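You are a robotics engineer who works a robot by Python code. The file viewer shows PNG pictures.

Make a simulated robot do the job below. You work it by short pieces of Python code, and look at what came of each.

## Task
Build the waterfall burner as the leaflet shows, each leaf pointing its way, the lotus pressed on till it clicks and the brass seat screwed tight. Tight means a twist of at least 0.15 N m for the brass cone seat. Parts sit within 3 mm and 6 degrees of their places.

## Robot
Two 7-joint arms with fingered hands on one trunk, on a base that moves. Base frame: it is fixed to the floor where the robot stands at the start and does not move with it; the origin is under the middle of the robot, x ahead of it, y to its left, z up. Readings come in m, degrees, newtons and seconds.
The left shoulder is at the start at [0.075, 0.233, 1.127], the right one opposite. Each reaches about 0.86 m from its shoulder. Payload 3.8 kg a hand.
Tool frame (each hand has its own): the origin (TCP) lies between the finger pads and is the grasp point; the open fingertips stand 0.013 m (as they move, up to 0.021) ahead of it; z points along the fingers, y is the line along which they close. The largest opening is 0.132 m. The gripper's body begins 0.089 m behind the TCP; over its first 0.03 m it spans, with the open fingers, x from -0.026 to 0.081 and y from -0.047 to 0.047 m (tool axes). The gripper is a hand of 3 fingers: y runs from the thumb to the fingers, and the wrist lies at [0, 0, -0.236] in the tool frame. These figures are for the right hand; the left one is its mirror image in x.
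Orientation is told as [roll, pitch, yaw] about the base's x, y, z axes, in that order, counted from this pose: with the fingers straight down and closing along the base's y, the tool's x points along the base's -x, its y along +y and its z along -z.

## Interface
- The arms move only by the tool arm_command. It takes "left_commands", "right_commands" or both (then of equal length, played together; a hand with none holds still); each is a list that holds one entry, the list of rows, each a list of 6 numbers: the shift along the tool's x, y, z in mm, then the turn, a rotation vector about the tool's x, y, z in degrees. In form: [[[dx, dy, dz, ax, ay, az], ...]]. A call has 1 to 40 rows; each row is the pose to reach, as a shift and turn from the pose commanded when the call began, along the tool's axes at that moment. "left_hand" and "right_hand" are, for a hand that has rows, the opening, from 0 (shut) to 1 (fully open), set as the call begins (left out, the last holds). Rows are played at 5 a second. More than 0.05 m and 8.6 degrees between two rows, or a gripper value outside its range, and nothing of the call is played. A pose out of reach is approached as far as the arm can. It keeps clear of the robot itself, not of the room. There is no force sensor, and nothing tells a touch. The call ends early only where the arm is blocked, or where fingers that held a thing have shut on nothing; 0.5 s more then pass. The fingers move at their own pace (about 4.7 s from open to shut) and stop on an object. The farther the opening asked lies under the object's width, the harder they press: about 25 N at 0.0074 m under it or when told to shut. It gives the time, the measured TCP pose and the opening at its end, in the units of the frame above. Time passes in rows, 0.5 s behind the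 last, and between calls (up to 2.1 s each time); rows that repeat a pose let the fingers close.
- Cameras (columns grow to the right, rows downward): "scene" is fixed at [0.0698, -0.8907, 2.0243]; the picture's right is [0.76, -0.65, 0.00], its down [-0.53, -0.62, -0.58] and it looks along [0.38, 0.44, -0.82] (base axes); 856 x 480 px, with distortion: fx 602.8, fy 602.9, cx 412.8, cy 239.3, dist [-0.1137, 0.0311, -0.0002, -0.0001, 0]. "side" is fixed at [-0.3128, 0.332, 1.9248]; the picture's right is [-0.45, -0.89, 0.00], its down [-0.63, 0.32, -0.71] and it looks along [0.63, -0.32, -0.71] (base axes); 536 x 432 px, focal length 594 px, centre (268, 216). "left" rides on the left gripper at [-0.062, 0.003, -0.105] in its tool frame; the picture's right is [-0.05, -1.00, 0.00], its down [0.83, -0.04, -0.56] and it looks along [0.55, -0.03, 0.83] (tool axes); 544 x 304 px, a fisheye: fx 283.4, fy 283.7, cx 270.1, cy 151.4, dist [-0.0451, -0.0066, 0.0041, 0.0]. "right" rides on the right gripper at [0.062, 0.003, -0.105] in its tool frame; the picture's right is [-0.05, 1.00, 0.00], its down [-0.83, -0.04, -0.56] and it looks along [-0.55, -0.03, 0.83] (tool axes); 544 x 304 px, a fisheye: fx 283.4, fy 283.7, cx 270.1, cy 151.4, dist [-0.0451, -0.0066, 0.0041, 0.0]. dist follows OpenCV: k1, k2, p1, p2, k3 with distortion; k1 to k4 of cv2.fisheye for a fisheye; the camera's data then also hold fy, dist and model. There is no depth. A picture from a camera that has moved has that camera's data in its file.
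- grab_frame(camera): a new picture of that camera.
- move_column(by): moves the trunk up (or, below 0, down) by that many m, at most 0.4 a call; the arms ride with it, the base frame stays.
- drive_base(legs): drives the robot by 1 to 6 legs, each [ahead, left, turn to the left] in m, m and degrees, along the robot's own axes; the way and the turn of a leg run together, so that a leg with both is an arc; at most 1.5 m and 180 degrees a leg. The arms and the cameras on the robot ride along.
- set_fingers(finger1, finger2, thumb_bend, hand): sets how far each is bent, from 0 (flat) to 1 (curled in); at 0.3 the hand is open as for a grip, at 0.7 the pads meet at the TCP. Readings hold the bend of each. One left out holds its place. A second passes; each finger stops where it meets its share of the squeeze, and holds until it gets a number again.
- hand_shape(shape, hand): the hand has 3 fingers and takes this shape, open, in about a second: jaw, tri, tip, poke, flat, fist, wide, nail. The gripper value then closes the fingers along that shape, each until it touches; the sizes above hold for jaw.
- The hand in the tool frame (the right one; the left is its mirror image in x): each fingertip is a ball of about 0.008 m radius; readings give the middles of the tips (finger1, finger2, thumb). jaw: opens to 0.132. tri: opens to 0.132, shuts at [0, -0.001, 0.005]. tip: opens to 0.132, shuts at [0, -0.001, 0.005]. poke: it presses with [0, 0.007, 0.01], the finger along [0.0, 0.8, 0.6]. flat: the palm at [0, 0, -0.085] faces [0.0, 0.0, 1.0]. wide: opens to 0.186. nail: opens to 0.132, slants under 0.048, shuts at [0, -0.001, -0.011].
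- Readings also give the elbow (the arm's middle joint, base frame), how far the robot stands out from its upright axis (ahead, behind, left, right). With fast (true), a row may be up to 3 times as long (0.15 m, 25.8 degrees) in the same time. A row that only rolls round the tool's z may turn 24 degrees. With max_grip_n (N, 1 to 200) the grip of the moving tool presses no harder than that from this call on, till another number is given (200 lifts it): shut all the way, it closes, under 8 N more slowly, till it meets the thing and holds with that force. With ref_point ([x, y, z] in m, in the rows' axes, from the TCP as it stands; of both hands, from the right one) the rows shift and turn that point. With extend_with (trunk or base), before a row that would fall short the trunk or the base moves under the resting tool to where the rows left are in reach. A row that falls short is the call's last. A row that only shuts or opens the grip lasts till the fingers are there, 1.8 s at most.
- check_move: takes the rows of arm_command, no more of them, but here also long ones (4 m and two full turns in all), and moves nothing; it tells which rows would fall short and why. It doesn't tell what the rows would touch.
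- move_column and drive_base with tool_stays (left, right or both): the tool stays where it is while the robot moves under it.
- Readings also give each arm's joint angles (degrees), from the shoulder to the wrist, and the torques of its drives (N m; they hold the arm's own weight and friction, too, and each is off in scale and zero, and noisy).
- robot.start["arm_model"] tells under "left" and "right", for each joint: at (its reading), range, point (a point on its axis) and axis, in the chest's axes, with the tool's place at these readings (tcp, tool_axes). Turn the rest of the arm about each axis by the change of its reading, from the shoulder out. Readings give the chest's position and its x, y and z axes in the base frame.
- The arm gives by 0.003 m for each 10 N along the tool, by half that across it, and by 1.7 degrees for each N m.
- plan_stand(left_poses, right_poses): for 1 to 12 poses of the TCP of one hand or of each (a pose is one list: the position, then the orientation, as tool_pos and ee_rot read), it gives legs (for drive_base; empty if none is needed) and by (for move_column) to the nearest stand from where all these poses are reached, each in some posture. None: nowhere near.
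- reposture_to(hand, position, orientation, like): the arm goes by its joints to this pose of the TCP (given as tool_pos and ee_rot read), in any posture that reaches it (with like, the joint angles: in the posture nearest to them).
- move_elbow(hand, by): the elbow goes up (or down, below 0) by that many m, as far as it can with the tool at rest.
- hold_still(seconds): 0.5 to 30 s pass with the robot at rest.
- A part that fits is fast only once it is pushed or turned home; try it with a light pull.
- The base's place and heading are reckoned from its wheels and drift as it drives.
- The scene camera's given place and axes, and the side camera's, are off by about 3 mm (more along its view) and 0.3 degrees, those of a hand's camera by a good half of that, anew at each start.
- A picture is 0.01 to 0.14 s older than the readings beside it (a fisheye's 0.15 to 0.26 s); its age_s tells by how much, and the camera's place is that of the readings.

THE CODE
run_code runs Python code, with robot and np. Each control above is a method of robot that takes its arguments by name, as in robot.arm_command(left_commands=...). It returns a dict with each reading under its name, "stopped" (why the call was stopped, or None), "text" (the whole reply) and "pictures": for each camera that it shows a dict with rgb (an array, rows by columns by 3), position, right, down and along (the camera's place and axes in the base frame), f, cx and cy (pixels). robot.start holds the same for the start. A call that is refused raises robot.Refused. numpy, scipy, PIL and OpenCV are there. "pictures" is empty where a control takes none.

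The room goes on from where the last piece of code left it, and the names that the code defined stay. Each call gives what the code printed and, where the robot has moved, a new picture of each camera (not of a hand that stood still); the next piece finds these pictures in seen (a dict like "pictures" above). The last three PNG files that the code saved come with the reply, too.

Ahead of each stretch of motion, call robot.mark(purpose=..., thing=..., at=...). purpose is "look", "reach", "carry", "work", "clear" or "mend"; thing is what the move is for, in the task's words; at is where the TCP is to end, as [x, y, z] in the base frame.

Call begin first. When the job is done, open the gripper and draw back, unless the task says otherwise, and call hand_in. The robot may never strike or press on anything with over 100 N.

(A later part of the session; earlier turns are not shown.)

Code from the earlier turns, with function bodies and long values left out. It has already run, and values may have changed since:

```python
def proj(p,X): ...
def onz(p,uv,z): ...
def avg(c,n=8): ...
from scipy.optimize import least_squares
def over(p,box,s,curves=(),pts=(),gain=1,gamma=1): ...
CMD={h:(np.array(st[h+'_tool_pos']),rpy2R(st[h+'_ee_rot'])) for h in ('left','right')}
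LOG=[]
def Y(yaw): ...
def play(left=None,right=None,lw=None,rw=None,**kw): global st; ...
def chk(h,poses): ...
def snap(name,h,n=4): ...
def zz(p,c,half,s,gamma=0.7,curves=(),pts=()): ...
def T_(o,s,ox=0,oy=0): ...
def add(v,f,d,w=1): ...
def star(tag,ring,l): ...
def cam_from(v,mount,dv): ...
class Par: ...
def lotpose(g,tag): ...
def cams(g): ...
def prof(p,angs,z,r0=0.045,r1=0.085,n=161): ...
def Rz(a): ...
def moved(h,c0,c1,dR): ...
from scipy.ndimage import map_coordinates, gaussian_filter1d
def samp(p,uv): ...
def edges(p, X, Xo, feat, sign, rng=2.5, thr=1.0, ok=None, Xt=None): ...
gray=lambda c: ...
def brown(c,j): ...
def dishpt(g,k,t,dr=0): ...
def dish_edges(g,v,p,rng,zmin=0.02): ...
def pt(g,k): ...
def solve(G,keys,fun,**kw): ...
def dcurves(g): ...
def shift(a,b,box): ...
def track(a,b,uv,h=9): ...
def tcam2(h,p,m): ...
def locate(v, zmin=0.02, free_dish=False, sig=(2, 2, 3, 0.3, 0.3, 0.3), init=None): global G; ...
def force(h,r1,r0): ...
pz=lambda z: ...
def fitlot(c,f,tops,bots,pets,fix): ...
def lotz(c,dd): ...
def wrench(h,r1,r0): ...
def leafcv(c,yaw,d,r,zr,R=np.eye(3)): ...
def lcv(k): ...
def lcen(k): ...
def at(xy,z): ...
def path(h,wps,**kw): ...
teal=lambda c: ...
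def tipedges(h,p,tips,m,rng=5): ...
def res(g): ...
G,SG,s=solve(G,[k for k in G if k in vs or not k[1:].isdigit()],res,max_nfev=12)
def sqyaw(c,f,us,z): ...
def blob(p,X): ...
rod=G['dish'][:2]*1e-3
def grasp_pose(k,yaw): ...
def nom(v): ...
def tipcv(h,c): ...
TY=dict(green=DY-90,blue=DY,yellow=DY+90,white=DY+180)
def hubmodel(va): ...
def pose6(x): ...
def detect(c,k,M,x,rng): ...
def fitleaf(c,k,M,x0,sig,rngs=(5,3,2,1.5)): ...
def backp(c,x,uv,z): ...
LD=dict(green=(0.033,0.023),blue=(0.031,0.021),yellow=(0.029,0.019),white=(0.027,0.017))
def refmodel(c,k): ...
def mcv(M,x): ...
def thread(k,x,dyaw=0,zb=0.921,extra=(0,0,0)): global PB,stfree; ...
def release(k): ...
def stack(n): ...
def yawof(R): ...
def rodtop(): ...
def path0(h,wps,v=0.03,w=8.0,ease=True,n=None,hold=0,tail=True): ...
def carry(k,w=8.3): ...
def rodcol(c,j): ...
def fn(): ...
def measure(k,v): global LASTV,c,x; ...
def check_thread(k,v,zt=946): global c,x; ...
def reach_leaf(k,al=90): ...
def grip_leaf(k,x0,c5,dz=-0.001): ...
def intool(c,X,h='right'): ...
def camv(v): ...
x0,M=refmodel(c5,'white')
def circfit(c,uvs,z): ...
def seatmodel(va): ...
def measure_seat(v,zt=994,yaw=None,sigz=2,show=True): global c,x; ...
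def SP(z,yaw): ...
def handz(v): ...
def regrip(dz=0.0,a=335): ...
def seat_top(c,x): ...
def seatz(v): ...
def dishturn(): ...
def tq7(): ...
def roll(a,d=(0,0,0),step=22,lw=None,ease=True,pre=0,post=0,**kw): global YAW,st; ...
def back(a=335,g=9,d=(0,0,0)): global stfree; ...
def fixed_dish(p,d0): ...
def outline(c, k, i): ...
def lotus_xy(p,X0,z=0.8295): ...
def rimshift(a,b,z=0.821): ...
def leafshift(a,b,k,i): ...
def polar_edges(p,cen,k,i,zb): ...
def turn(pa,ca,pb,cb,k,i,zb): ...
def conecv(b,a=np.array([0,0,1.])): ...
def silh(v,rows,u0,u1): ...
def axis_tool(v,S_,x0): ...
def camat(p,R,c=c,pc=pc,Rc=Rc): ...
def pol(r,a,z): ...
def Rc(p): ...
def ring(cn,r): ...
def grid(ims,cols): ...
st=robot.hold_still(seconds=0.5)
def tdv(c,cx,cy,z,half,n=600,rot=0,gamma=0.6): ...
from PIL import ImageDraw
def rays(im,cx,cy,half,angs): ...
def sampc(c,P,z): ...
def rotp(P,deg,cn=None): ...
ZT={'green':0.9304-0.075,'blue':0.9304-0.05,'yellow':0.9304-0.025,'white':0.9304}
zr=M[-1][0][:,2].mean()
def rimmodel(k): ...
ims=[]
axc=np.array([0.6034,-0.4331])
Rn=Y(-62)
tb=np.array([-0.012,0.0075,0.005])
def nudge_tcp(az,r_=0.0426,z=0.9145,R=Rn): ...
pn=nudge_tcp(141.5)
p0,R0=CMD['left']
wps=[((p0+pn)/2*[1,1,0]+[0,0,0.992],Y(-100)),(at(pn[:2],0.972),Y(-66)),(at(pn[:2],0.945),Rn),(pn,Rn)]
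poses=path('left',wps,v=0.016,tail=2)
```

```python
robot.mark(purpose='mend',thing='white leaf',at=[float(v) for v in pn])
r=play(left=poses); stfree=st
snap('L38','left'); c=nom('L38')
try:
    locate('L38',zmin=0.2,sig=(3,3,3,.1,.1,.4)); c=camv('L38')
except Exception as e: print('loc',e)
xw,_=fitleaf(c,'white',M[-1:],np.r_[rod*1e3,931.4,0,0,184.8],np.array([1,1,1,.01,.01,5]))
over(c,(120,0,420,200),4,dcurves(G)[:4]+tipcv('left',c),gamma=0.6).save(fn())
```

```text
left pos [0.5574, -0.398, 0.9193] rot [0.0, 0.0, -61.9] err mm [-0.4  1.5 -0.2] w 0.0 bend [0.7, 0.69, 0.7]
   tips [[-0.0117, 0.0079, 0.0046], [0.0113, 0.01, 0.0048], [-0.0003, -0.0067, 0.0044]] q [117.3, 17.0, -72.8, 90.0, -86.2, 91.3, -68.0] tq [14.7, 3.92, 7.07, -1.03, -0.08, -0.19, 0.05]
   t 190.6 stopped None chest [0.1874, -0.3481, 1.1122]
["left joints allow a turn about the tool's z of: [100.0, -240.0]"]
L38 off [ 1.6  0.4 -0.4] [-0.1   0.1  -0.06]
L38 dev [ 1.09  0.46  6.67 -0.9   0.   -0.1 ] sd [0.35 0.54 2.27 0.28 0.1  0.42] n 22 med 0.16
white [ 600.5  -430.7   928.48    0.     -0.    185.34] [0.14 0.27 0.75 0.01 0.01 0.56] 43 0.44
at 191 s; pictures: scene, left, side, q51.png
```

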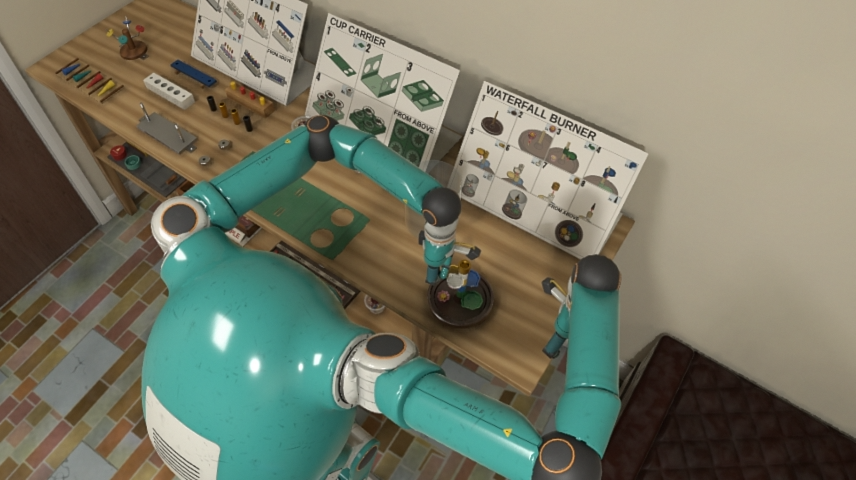

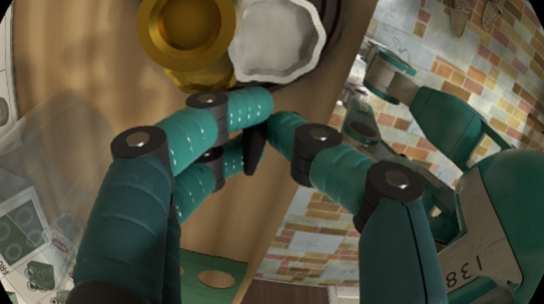

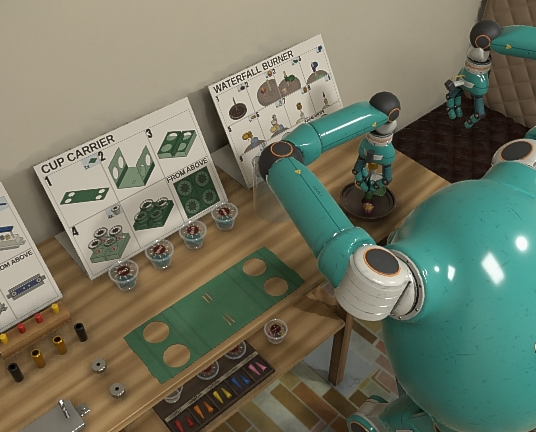

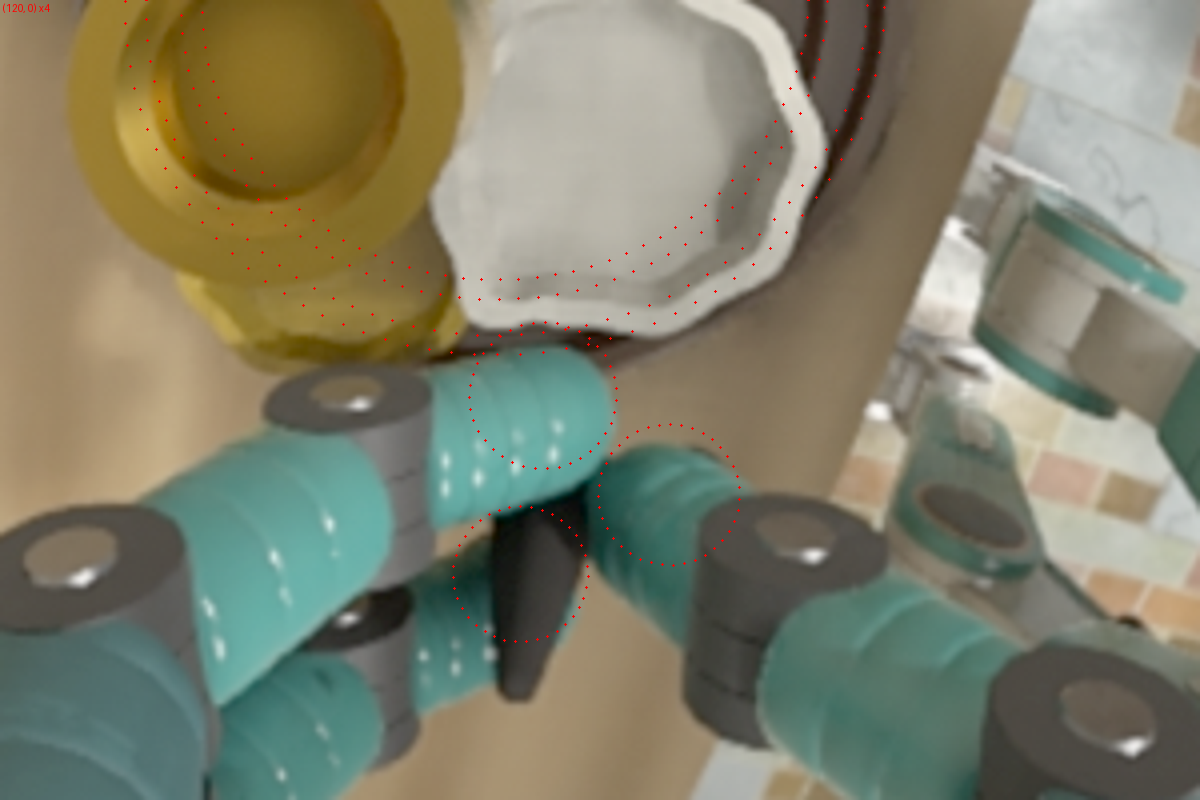

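```python
Sa=avg('scene',12)
def seatfit(c,guess):
    # outer rim of the seat's top: saturated brass against the table
    img=c['rgb'].astype(float); ft=(img[:,:,0]-img[:,:,2])/(img.sum(2)+30)
    x=np.array(guess,float)
    for it in range(3):
        uvs=[]
        for a_ in np.radians(np.arange(0,360,6)):
            rr=np.linspace(0.0115,0.0150,36); P=np.c_[x[0]+rr*np.cos(a_),x[1]+rr*np.sin(a_),np.full(36,x[2])]
            uv=proj(c,P)
            if uv[:,1].min()<1: continue
            s=map_coordinates(ft,[uv[:,1],uv[:,0]],order=1); g_=-np.gradient(gaussian_filter1d(s,1.5)); k=np.argmax(g_)
            if s[:6].mean()-s[-6:].mean()>0.12 and 2<k<33: uvs.append(uv[k])
        uvs=np.array(uvs)
        def rs(q):
            P=np.array([onz(c,u,q[2]) for u in uvs]); return np.r_[(np.linalg.norm(P[:,:2]-q[:2],axis=1)-0.013)*1e3/0.1,(q[2]-guess[2])*1e3/1]
        x=least_squares(rs,x,loss='soft_l1',x_scale=1e-3).x
    return x,len(uvs)
def wstate(v,guess):
    c=nom(v); s,n=seatfit(c,guess)
    xw,_=fitleaf(c,'white',M[-1:],np.r_[s[:2]*1e3,s[2]*1e3-21.8,0,0,wstate.a],np.array([.3,.3,.3,.01,.01,5]))
    print(v,'seat',np.round(s*1e3,2),n); return s,xw
wstate.a=185
s38,x38=wstate('L38',at(axc,0.952))
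poses=[(nudge_tcp(a_),Rn) for a_ in (144,147,149.5,151.5,153.5,153.5,153.5)]
robot.mark(purpose='mend',thing='white leaf',at=[float(v) for v in poses[-1][0]])
r=play(left=poses); print('force',force('left',st,stfree))
snap('L39','left'); wstate.a=187; s39,x39=wstate('L39',s38)
Sb=avg('scene',12)
grid([over(nom('L39'),(120,0,420,200),3,gamma=0.6),over(Sa,(415,245,505,335),7,gamma=0.7),over(nom('L38'),(120,0,420,200),3,gamma=0.6),over(Sb,(415,245,505,335),7,gamma=0.7)],2)
```

```text
white [ 602.51 -433.7   932.43    0.      0.    184.96] [0.07 0.14 0.34 0.01 0.01 0.29] 53 0.17
L38 seat [ 602.73 -433.64  953.88] 28
left pos [0.5541, -0.4061, 0.9175] rot [-0.1, 0.0, -61.9] err mm [ 1.1  0.9 -2. ] w 0.0 bend [0.7, 0.69, 0.7]
   tips [[-0.0117, 0.0079, 0.0046], [0.0113, 0.01, 0.0048], [-0.0003, -0.0067, 0.0044]] q [117.6, 15.9, -72.8, 89.8, -86.2, 91.2, -67.1] tq [15.48, 3.5, 7.07, -1.24, -0.05, -0.14, 0.06]
   t 192.1 stopped None chest [0.1874, -0.3481, 1.1122]
["left joints allow a turn about the tool's z of: [100.0, -240.0]"]
force [ 0.1 -0.2 -0.5]
L39 off [-0.2 -0.6 -0.7] [-0.16  0.1  -0.01]
white [ 603.48 -434.52  932.78    0.      0.    184.97] [0.05 0.15 0.28 0.01 0.01 0.29] 54 0.18
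L39 seat [ 603.62 -434.58  954.36] 34
at 192 s; pictures: scene, left, side, q52.png
```

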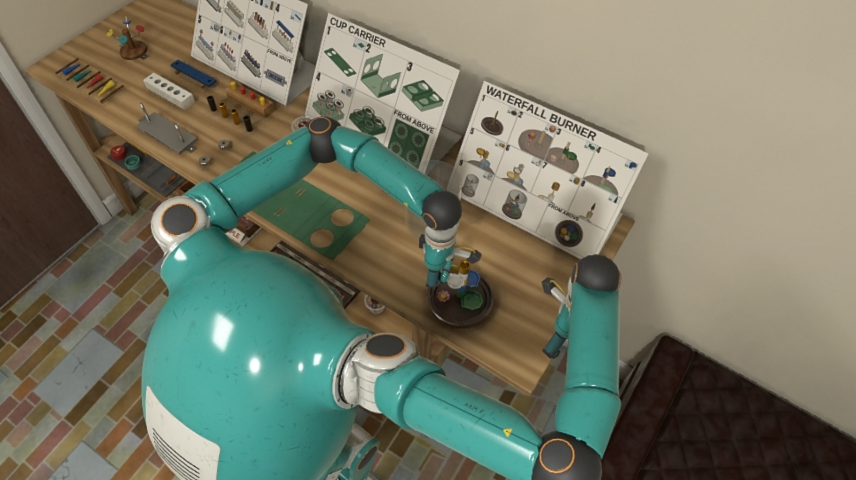

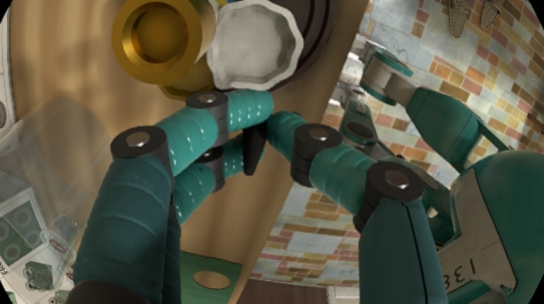

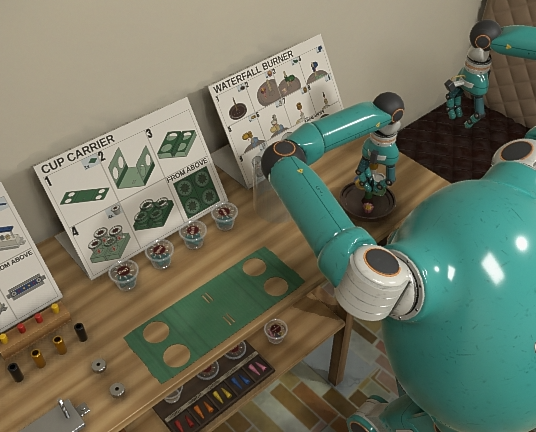

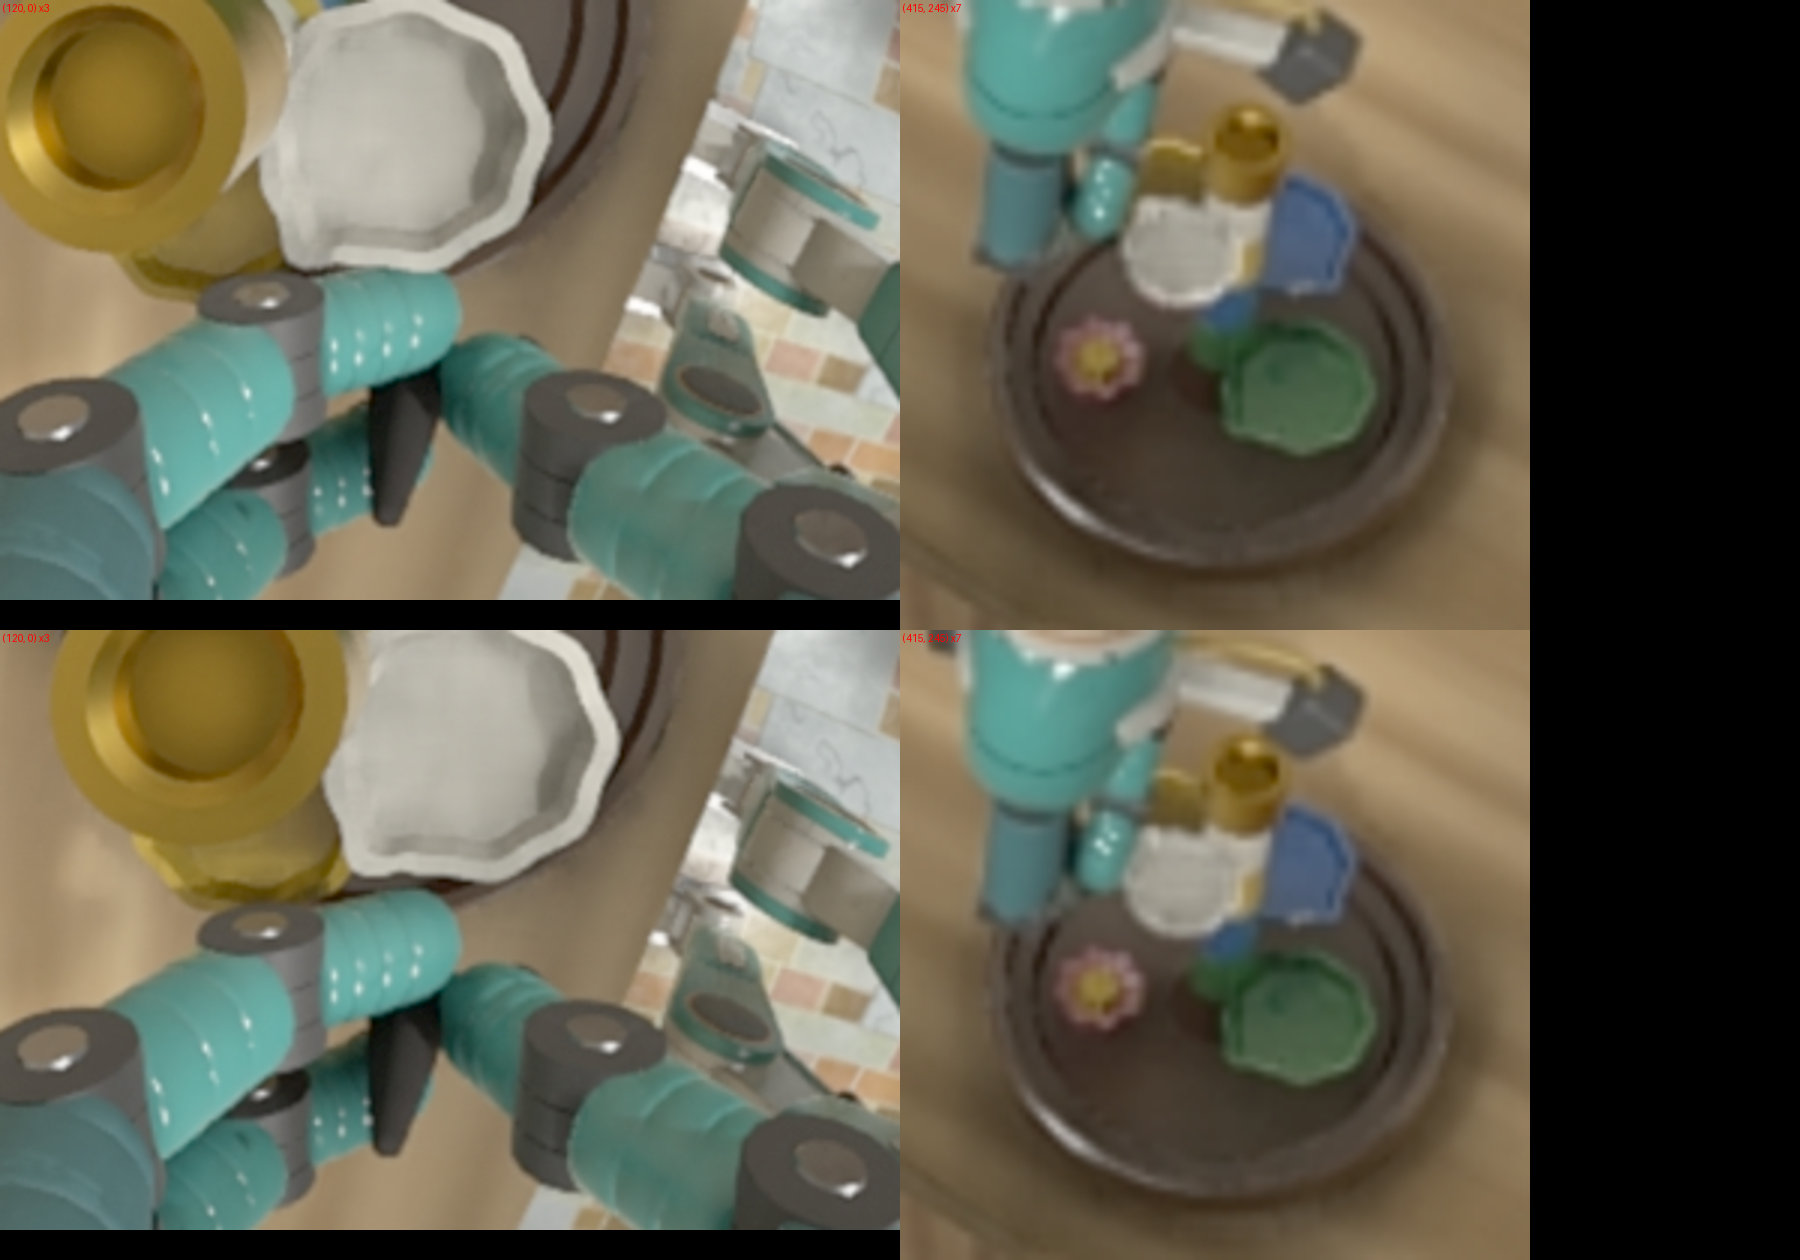

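```python
p0,R0=CMD['left']; dv=np.array([np.cos(np.radians(262)),np.sin(np.radians(262)),0])
poses=[(p0+dv*s_+np.array([0,0,0.001]),R0) for s_ in (0.0014,0.0028,0.004,0.004,0.004)]
robot.mark(purpose='mend',thing='white leaf',at=[float(v) for v in poses[-1][0]])
r=play(left=poses); print('force',force('left',st,stfree))
snap('L40','left'); wstate.a=188; s40,x40=wstate('L40',s39)
Sc=avg('scene',12)
def pshift(A,B,box):
    a=A['rgb'][box[1]:box[3],box[0]:box[2]].astype(float); vv,uu=np.mgrid[box[1]:box[3],box[0]:box[2]]
    def rs(q):
        bb=np.stack([map_coordinates(B['rgb'][:,:,i].astype(float),[vv+q[1],uu+q[0]],order=3) for i in range(3)],2)
        return (bb*q[2]-a).ravel()
    return np.round(least_squares(rs,[0.01,0.01,1],diff_step=None,loss='soft_l1',f_scale=5).x[:2],2)
BX={'lotus':(437,290,450,303),'green':(461,291,484,311),'blue':(469,270,481,288),'white':(450,279,462,290),'rim':(432,312,485,328),'seat':(458,259,472,272)}
print({k:pshift(Sa,Sc,bx).tolist() for k,bx in BX.items()})
grid([over(nom('L40'),(100,0,400,200),3,gamma=0.6),over(Sc,(415,245,505,335),7,gamma=0.7)],2)
```

```text
left pos [0.5512, -0.4083, 0.9191] rot [-0.1, 0.0, -62.0] err mm [-1.3  2.7 -1.4] w 0.0 bend [0.7, 0.68, 0.7]
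   tips [[-0.0117, 0.0079, 0.0046], [0.0121, 0.0106, 0.0056], [-0.0003, -0.0067, 0.0044]] q [117.8, 15.5, -72.7, 89.6, -86.1, 91.3, -66.8] tq [16.02, 3.6, 8.05, -0.68, 0.01, -0.66, 0.07]
   t 193.6 stopped None chest [0.1874, -0.3478, 1.1122]
["left joints allow a turn about the tool's z of: [100.0, -240.0]"]
force [ 0.3  2.  -2. ]
L40 off [ 0.3  1.5 -1.3] [-0.07  0.07  0.12]
white [ 603.41 -436.09  933.36   -0.      0.    185.59] [0.06 0.23 0.37 0.01 0.01 0.39] 46 0.23
L40 seat [ 603.39 -435.53  954.73] 41
{'lotus': [0.02, -0.01], 'green': [0.08, 0.04], 'blue': [-0.15, -0.08], 'white': [0.15, -0.03], 'rim': [0.01, 0.0], 'seat': [-0.08, 0.06]}
at 194 s; pictures: scene, side, q53.png
```

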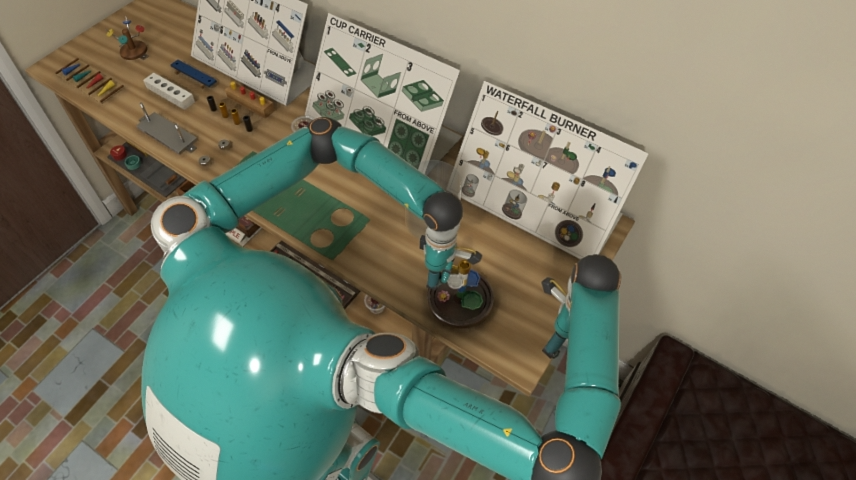

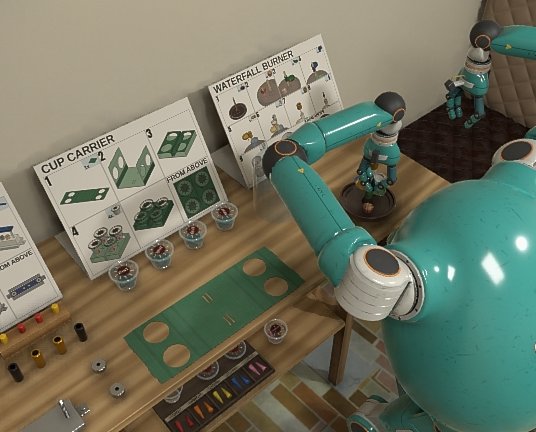

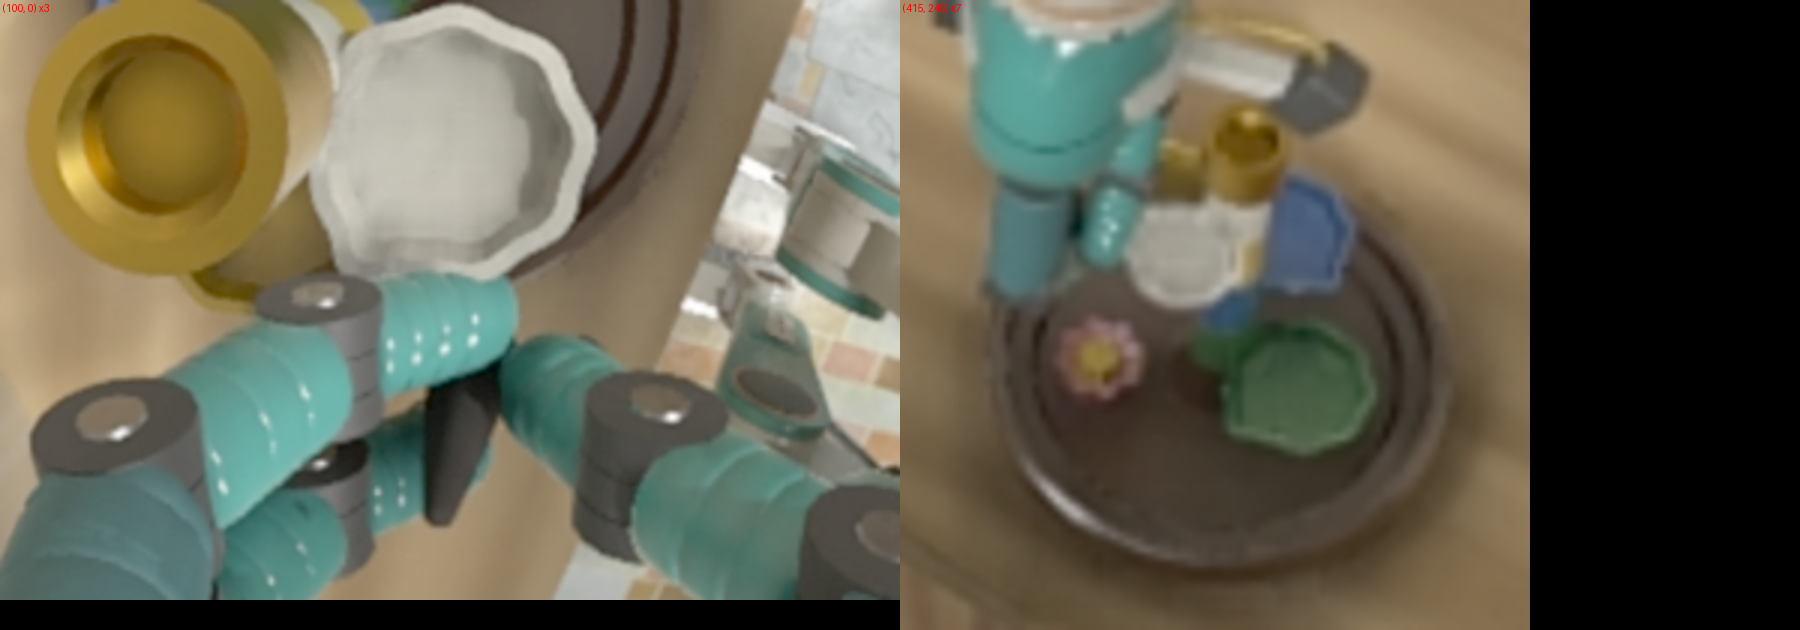

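```python
def push(dist,az,name,n=2):
    p0,R0=CMD['left']; dv=np.array([np.cos(np.radians(az)),np.sin(np.radians(az)),0])
    poses=[(p0+dv*dist*min(1,(i+1)/n),R0) for i in range(n+2)]
    robot.mark(purpose='mend',thing='white leaf',at=[float(v) for v in poses[-1][0]])
    play(left=poses); print('force',force('left',st,stfree))
    snap(name,'left'); s,x=wstate(name,push.s); push.s=s; wstate.a=x[5]+1
    Sc=avg('scene',12); print({k:pshift(Sa,Sc,bx).tolist() for k,bx in BX.items()})
    grid([over(nom(name),(100,0,400,200),3,gamma=0.6),over(Sc,(415,245,505,335),7,gamma=0.7)],2)
push.s=s40; wstate.a=187
push(0.0015,275,'L41')
```

```text
left pos [0.5515, -0.4085, 0.9198] rot [-0.1, 0.0, -62.0] err mm [-1.1  4.  -0.7] w 0.0 bend [0.7, 0.68, 0.7]
   tips [[-0.0117, 0.0079, 0.0046], [0.0121, 0.0106, 0.0056], [-0.0003, -0.0067, 0.0044]] q [117.9, 15.3, -72.7, 89.4, -86.1, 91.3, -66.6] tq [15.54, 2.8, 7.84, -1.2, -0.15, -1.03, 0.02]
   t 194.5 stopped None chest [0.1873, -0.3477, 1.1122]
["left joints allow a turn about the tool's z of: [100.0, -240.0]"]
force [-0.6  3.5 -0.2]
L41 off [-1.4  2.8 -1. ] [0.02 0.04 0.09]
white [ 604.17 -436.57  932.8    -0.      0.    185.92] [0.05 0.2  0.27 0.01 0.01 0.37] 44 0.18
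L41 seat [ 604.29 -435.92  954.47] 40
{'lotus': [0.02, -0.02], 'green': [0.09, 0.04], 'blue': [-0.23, -0.14], 'white': [0.23, 0.03], 'rim': [0.01, 0.01], 'seat': [-0.05, 0.08]}
at 195 s; pictures: scene, side, q54.png
```

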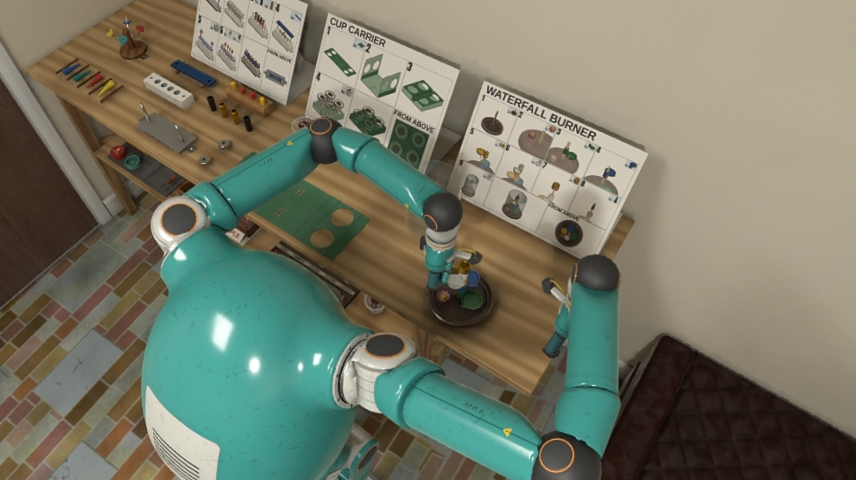

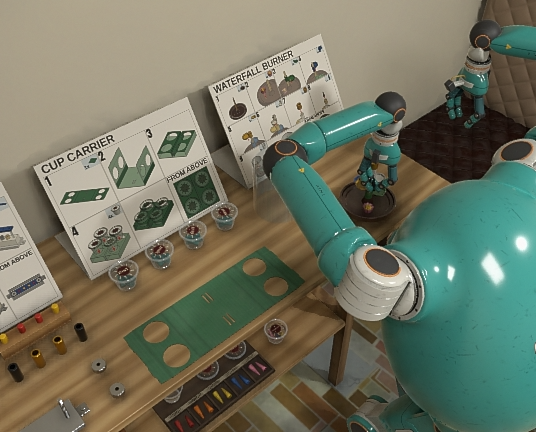

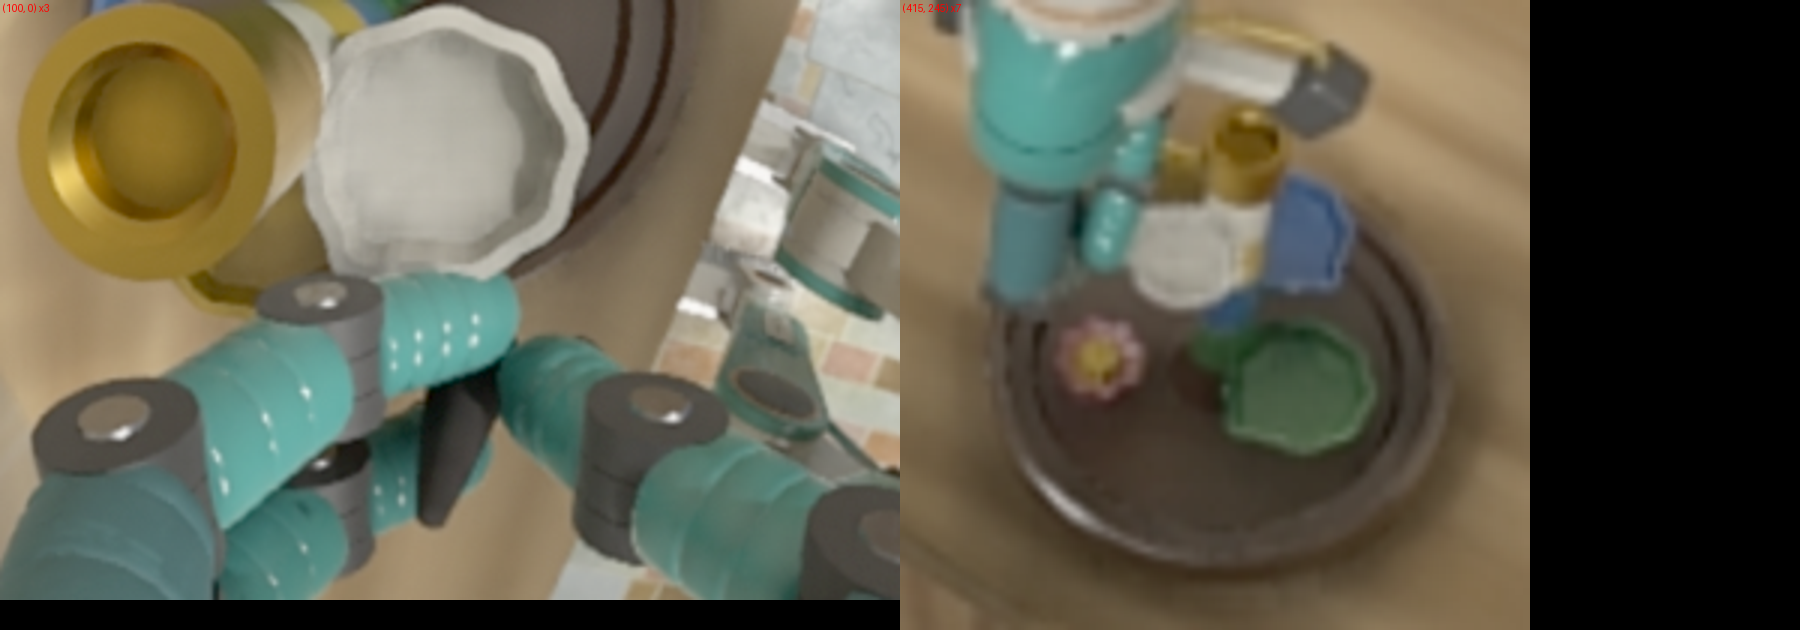

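```python
names=list(globals().keys()); i0=names.index('seatmodel')
for k in names[i0:names.index('silh')]:
    v=globals()[k]
    if callable(v): print(k,'()'); continue
    if isinstance(v,dict) and 'left_joint torques' in v: print(k,'ST',v['time'],v['left_ee_rot'],v['left_tool_pos'],v['left_joint torques'][-1]); continue
    s=repr(v); print(k,type(v).__name__,s[:400].replace('\n',' ') if len(s)<3000 else len(s))
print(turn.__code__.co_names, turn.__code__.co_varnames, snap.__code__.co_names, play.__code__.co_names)
```

```text
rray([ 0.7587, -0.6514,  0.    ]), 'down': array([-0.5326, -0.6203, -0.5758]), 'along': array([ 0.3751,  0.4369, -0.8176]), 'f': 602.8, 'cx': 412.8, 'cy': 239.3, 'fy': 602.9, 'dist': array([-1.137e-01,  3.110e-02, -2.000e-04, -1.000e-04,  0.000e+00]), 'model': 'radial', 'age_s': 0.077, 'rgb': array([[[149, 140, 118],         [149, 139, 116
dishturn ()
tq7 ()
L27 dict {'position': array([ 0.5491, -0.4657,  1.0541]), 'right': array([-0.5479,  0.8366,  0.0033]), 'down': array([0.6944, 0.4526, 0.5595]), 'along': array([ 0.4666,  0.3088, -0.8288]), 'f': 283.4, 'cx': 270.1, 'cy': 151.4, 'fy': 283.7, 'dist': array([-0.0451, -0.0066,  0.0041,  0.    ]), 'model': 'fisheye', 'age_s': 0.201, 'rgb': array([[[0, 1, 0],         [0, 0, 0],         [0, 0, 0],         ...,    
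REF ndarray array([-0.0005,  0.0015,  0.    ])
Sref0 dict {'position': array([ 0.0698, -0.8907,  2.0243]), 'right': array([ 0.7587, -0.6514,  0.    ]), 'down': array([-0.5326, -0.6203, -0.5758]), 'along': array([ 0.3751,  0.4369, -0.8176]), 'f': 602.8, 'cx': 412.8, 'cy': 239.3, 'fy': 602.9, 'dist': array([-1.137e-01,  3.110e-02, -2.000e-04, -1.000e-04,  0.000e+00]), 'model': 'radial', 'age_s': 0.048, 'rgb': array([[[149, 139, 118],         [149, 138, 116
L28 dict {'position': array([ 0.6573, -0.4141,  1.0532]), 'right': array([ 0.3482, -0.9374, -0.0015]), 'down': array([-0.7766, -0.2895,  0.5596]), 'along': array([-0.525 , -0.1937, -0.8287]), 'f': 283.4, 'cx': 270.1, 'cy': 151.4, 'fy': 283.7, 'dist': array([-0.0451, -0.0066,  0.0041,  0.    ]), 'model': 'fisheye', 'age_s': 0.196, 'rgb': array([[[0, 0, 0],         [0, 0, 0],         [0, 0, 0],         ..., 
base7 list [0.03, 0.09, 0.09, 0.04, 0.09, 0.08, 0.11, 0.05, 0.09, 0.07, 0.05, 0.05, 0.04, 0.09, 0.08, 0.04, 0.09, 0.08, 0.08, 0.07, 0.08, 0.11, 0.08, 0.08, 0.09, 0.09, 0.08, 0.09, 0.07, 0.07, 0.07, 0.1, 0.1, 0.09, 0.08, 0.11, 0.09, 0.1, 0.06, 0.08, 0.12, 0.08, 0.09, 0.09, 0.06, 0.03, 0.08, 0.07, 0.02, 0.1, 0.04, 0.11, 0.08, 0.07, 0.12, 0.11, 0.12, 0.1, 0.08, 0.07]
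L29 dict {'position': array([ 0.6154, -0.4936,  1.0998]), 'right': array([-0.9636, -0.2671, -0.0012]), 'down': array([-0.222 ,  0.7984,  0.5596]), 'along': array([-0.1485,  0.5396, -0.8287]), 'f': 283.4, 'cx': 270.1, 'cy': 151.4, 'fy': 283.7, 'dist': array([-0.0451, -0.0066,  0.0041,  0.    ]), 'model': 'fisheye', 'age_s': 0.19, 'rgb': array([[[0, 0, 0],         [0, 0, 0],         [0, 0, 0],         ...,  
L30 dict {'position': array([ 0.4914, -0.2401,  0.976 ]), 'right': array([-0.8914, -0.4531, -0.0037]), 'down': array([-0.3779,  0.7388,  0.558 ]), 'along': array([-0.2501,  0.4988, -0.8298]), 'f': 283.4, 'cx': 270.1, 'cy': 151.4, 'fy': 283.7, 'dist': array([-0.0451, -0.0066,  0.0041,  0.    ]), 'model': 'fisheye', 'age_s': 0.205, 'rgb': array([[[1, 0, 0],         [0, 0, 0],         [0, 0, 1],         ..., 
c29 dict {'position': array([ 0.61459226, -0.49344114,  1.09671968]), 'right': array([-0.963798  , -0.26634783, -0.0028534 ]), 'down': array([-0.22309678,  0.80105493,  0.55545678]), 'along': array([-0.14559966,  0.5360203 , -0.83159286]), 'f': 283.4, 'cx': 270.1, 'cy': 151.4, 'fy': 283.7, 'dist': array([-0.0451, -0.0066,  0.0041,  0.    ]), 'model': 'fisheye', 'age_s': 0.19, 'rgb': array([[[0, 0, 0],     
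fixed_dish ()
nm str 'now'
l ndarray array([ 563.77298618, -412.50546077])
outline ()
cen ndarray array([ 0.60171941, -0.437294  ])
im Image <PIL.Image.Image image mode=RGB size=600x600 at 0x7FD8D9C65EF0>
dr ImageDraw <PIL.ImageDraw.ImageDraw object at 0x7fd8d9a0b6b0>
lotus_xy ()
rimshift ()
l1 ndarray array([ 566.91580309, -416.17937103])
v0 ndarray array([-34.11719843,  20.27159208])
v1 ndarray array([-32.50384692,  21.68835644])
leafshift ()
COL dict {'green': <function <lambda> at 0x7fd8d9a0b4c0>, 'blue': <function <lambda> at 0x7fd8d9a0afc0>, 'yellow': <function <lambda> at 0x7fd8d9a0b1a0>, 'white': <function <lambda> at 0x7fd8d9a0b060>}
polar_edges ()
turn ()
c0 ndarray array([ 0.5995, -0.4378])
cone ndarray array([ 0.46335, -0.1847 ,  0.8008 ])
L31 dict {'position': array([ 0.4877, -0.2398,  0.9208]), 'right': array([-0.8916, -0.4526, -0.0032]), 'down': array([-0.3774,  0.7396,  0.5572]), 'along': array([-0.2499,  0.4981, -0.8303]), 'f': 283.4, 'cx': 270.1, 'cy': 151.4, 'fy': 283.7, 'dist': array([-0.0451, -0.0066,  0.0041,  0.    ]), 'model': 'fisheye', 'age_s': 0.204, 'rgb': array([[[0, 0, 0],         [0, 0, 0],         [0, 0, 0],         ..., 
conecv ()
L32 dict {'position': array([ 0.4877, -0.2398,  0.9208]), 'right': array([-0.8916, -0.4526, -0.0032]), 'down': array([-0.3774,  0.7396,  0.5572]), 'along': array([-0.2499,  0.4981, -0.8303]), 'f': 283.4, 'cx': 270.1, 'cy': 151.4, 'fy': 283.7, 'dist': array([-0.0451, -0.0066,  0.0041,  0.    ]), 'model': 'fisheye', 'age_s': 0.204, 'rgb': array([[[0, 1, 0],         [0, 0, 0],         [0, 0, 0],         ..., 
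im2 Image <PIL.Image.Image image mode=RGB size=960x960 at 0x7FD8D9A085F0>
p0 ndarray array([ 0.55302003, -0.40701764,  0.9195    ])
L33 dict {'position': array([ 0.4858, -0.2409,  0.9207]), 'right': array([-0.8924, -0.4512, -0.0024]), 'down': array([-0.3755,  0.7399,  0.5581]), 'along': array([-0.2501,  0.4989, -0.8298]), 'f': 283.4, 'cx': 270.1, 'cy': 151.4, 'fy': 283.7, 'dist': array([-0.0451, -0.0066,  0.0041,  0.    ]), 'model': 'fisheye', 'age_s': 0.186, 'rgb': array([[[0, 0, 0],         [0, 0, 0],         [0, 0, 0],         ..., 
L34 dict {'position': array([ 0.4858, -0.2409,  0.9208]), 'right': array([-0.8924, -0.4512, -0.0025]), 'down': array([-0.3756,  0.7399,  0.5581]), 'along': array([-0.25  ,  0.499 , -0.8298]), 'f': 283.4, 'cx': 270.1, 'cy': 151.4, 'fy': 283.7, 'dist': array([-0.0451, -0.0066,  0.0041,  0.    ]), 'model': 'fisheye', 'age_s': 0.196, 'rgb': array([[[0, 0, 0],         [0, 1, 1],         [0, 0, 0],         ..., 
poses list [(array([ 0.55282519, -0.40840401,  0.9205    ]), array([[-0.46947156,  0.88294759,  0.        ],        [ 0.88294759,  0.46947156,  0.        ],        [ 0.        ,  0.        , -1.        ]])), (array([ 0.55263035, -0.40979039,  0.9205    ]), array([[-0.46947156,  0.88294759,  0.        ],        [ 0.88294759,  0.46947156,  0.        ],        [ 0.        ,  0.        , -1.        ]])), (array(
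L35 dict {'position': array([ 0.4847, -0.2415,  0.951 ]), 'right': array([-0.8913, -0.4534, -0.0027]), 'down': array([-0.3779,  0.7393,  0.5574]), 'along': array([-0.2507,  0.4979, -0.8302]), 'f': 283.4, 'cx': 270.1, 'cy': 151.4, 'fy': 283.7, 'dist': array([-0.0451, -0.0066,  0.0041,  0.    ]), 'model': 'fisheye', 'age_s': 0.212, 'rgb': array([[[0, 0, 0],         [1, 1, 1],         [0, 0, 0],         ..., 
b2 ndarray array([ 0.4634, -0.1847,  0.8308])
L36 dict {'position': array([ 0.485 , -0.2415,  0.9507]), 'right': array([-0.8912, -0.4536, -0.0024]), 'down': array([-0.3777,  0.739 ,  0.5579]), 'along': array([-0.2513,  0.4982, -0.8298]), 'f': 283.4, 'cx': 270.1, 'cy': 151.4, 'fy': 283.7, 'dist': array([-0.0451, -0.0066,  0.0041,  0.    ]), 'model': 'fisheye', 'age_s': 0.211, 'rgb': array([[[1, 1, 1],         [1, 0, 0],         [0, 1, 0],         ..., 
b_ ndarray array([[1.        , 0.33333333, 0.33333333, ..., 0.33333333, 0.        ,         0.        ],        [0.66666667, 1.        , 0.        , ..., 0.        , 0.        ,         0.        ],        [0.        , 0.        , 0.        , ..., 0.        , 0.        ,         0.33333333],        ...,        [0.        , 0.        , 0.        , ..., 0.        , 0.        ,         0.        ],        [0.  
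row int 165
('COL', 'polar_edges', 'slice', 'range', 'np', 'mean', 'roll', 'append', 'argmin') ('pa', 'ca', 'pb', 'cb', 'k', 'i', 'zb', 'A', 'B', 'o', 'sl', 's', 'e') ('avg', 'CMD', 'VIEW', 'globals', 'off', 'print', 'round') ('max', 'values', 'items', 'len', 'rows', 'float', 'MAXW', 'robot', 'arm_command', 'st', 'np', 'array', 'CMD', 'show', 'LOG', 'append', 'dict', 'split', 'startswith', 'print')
at 195 s; pictures: none, as the robot has not moved
```

```python
print(len(LOG), type(LOG[-1]), list(LOG[-1].keys())[:8] if isinstance(LOG[-1],dict) else [type(x) for x in LOG[-1]])
for e in LOG:
    d=e if isinstance(e,dict) and 'time' in e else [x for x in (e.values() if isinstance(e,dict) else e) if isinstance(x,dict) and 'time' in x][0]
    if d['time']>115: print(d['time'],d['left_tool_pos'],d['left_ee_rot'],'w',d['left_width'],'j7',d['left_joint angles'][6],'tq',d['left_joint torques'])
```

```text
77 <class 'tuple'> [<class 'dict'>, <class 'dict'>]
116.7 [0.6024, -0.4328, 0.9583] [0.6, 0.8, -174.8] w 0.0172 j7 167.3 tq [10.88, 3.11, 2.54, -1.39, -0.02, -0.22, 0.08]
118.0 [0.6024, -0.4311, 0.9612] [0.4, 0.8, -175.0] w 0.0165 j7 167.2 tq [15.61, 6.09, 6.21, -2.88, -0.03, -0.1, 0.09]
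119.3 [0.602, -0.43, 0.9539] [0.4, 0.7, -175.1] w 0.0162 j7 167.2 tq [15.39, 7.65, 5.36, -3.66, -0.8, 0.34, 0.09]
120.4 [0.6013, -0.4305, 0.9525] [-0.1, 0.0, -175.0] w 0.0162 j7 166.5 tq [12.76, 5.54, 3.74, -2.3, -0.38, 0.08, 0.06]
122.6 [0.5999, -0.4342, 0.953] [0.0, 0.0, 15.2] w 0.0159 j7 -1.2 tq [12.83, 6.47, 3.62, -1.91, -0.89, 0.3, 0.03]
124.8 [0.6019, -0.4306, 0.9525] [0.1, -0.1, -149.7] w 0.0161 j7 -165.5 tq [13.33, 5.14, 4.91, -0.92, -0.27, 0.22, 0.08]
125.4 [0.6021, -0.4303, 0.9523] [0.1, -0.1, -149.8] w 0.0195 j7 -165.6 tq [14.62, 5.31, 5.56, -1.03, -0.22, 0.05, 0.07]
129.6 [0.6024, -0.4303, 0.9508] [-0.3, 0.0, -174.7] w 0.0305 j7 167.2 tq [15.56, 6.3, 6.35, -2.36, -0.02, -0.12, 0.02]
131.2 [0.6022, -0.4301, 0.9507] [-0.3, 0.1, -174.8] w 0.0179 j7 167.1 tq [15.82, 6.4, 6.85, -2.57, 0.08, -0.26, 0.1]
134.8 [0.6011, -0.4302, 0.9501] [-0.3, 0.1, -150.2] w 0.0174 j7 -165.7 tq [16.76, 4.44, 7.25, -1.71, -0.41, -0.79, 0.04]
139.6 [0.6024, -0.43, 0.9509] [-0.1, 0.0, -174.7] w 0.0314 j7 166.8 tq [15.52, 6.56, 6.03, -2.5, 0.07, -0.07, 0.11]
140.8 [0.6024, -0.43, 0.9506] [-0.1, -0.2, -175.1] w 0.0197 j7 166.6 tq [15.17, 6.46, 6.08, -2.48, 0.03, 0.07, 0.08]
144.4 [0.6008, -0.4311, 0.9491] [0.0, -0.1, -150.1] w 0.0194 j7 -165.6 tq [15.41, 4.13, 6.84, -1.29, 0.07, -0.05, 0.07]
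149.4 [0.6011, -0.4297, 0.9499] [-0.3, 0.0, -174.7] w 0.0317 j7 167.5 tq [15.64, 6.41, 6.2, -2.67, 0.06, -0.02, 0.12]
150.9 [0.6013, -0.4295, 0.9499] [-0.3, 0.0, -174.8] w 0.0195 j7 167.3 tq [15.19, 6.06, 6.46, -2.42, 0.04, -0.18, 0.11]
153.2 [0.6006, -0.4338, 0.9499] [0.2, 0.1, 17.5] w 0.0174 j7 1.1 tq [15.21, 7.48, 5.88, -1.93, -0.84, 0.17, 0.12]
155.5 [0.602, -0.4294, 0.949] [-0.2, 0.3, -149.7] w 0.0183 j7 -165.1 tq [16.14, 3.38, 6.76, -0.91, 0.21, -0.56, 0.1]
160.5 [0.603, -0.4303, 0.9482] [-0.2, 0.2, -174.7] w 0.03 j7 167.7 tq [15.43, 6.48, 6.16, -2.32, -0.03, -0.14, 0.08]
161.9 [0.6027, -0.4302, 0.9488] [-0.3, 0.2, -175.0] w 0.0159 j7 167.4 tq [15.27, 5.94, 6.49, -2.26, 0.12, -0.25, 0.07]
164.1 [0.6007, -0.4345, 0.9485] [0.2, 0.3, 17.3] w 0.0151 j7 1.3 tq [15.35, 6.14, 6.24, -2.28, -0.63, 0.16, -0.05]
165.6 [0.6018, -0.4341, 0.9485] [0.1, 0.2, 17.6] w 0.0267 j7 1.4 tq [15.7, 5.09, 6.36, -1.39, -0.04, -0.09, 0.1]
166.8 [0.6015, -0.4348, 0.9478] [0.1, 0.2, 17.6] w 0.0183 j7 1.4 tq [15.89, 5.31, 6.13, -1.81, -0.2, 0.16, 0.06]
168.1 [0.6002, -0.4347, 0.948] [0.2, 0.0, -1.9] w 0.0182 j7 -17.9 tq [14.02, 5.49, 5.3, -1.85, -0.57, 0.38, -0.03]
169.3 [0.5995, -0.4335, 0.9473] [0.1, 0.2, -27.0] w 0.0182 j7 -42.7 tq [14.22, 5.36, 5.19, -1.37, -0.55, 0.37, -0.04]
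170.6 [0.5986, -0.4326, 0.9468] [-0.2, 0.0, -52.1] w 0.0182 j7 -67.6 tq [13.82, 6.15, 4.52, -1.72, -0.75, 0.37, -0.16]
172.0 [0.5995, -0.4293, 0.945] [0.1, 0.4, -77.1] w 0.0179 j7 -92.6 tq [15.18, 2.49, 6.08, -0.76, -0.1, -1.17, -0.17]
174.4 [0.6005, -0.4318, 0.9936] [-0.1, 0.2, -77.5] w 0.0323 j7 -94.0 tq [15.06, 5.79, 6.21, -1.14, -0.1, -0.2, 0.14]
177.2 [0.4633, -0.1833, 0.8704] [0.1, 0.2, -66.0] w 0.0239 j7 -70.4 tq [12.4, 2.82, 5.94, -0.49, -0.09, -0.16, 0.09]
179.3 [0.4589, -0.1848, 0.8166] [0.2, 0.2, -66.0] w 0.0239 j7 -70.0 tq [12.51, 3.43, 5.98, 0.65, -0.03, -0.15, 0.08]
180.4 [0.4597, -0.1847, 0.8167] [0.2, 0.2, -66.0] w 0.0013 j7 -69.7 tq [12.51, 3.28, 5.97, 0.43, -0.02, -0.13, 0.09]
182.1 [0.458, -0.1845, 0.846] [0.2, 0.1, -66.0] w 0.0 j7 -69.3 tq [12.63, 3.03, 5.83, -0.18, 0.0, -0.05, 0.1]
186.7 [0.6003, -0.4302, 0.9901] [0.1, 0.2, -135.1] w 0.0 j7 -150.7 tq [15.0, 5.48, 6.57, -0.84, -0.04, -0.22, 0.15]
190.6 [0.5574, -0.398, 0.9193] [0.0, 0.0, -61.9] w 0.0 j7 -68.0 tq [14.7, 3.92, 7.07, -1.03, -0.08, -0.19, 0.05]
192.1 [0.5541, -0.4061, 0.9175] [-0.1, 0.0, -61.9] w 0.0 j7 -67.1 tq [15.48, 3.5, 7.07, -1.24, -0.05, -0.14, 0.06]
193.6 [0.5512, -0.4083, 0.9191] [-0.1, 0.0, -62.0] w 0.0 j7 -66.8 tq [16.02, 3.6, 8.05, -0.68, 0.01, -0.66, 0.07]
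194.5 [0.5515, -0.4085, 0.9198] [-0.1, 0.0, -62.0] w 0.0 j7 -66.6 tq [15.54, 2.8, 7.84, -1.2, -0.15, -1.03, 0.02]
at 195 s; pictures: none, as the robot has not moved
```

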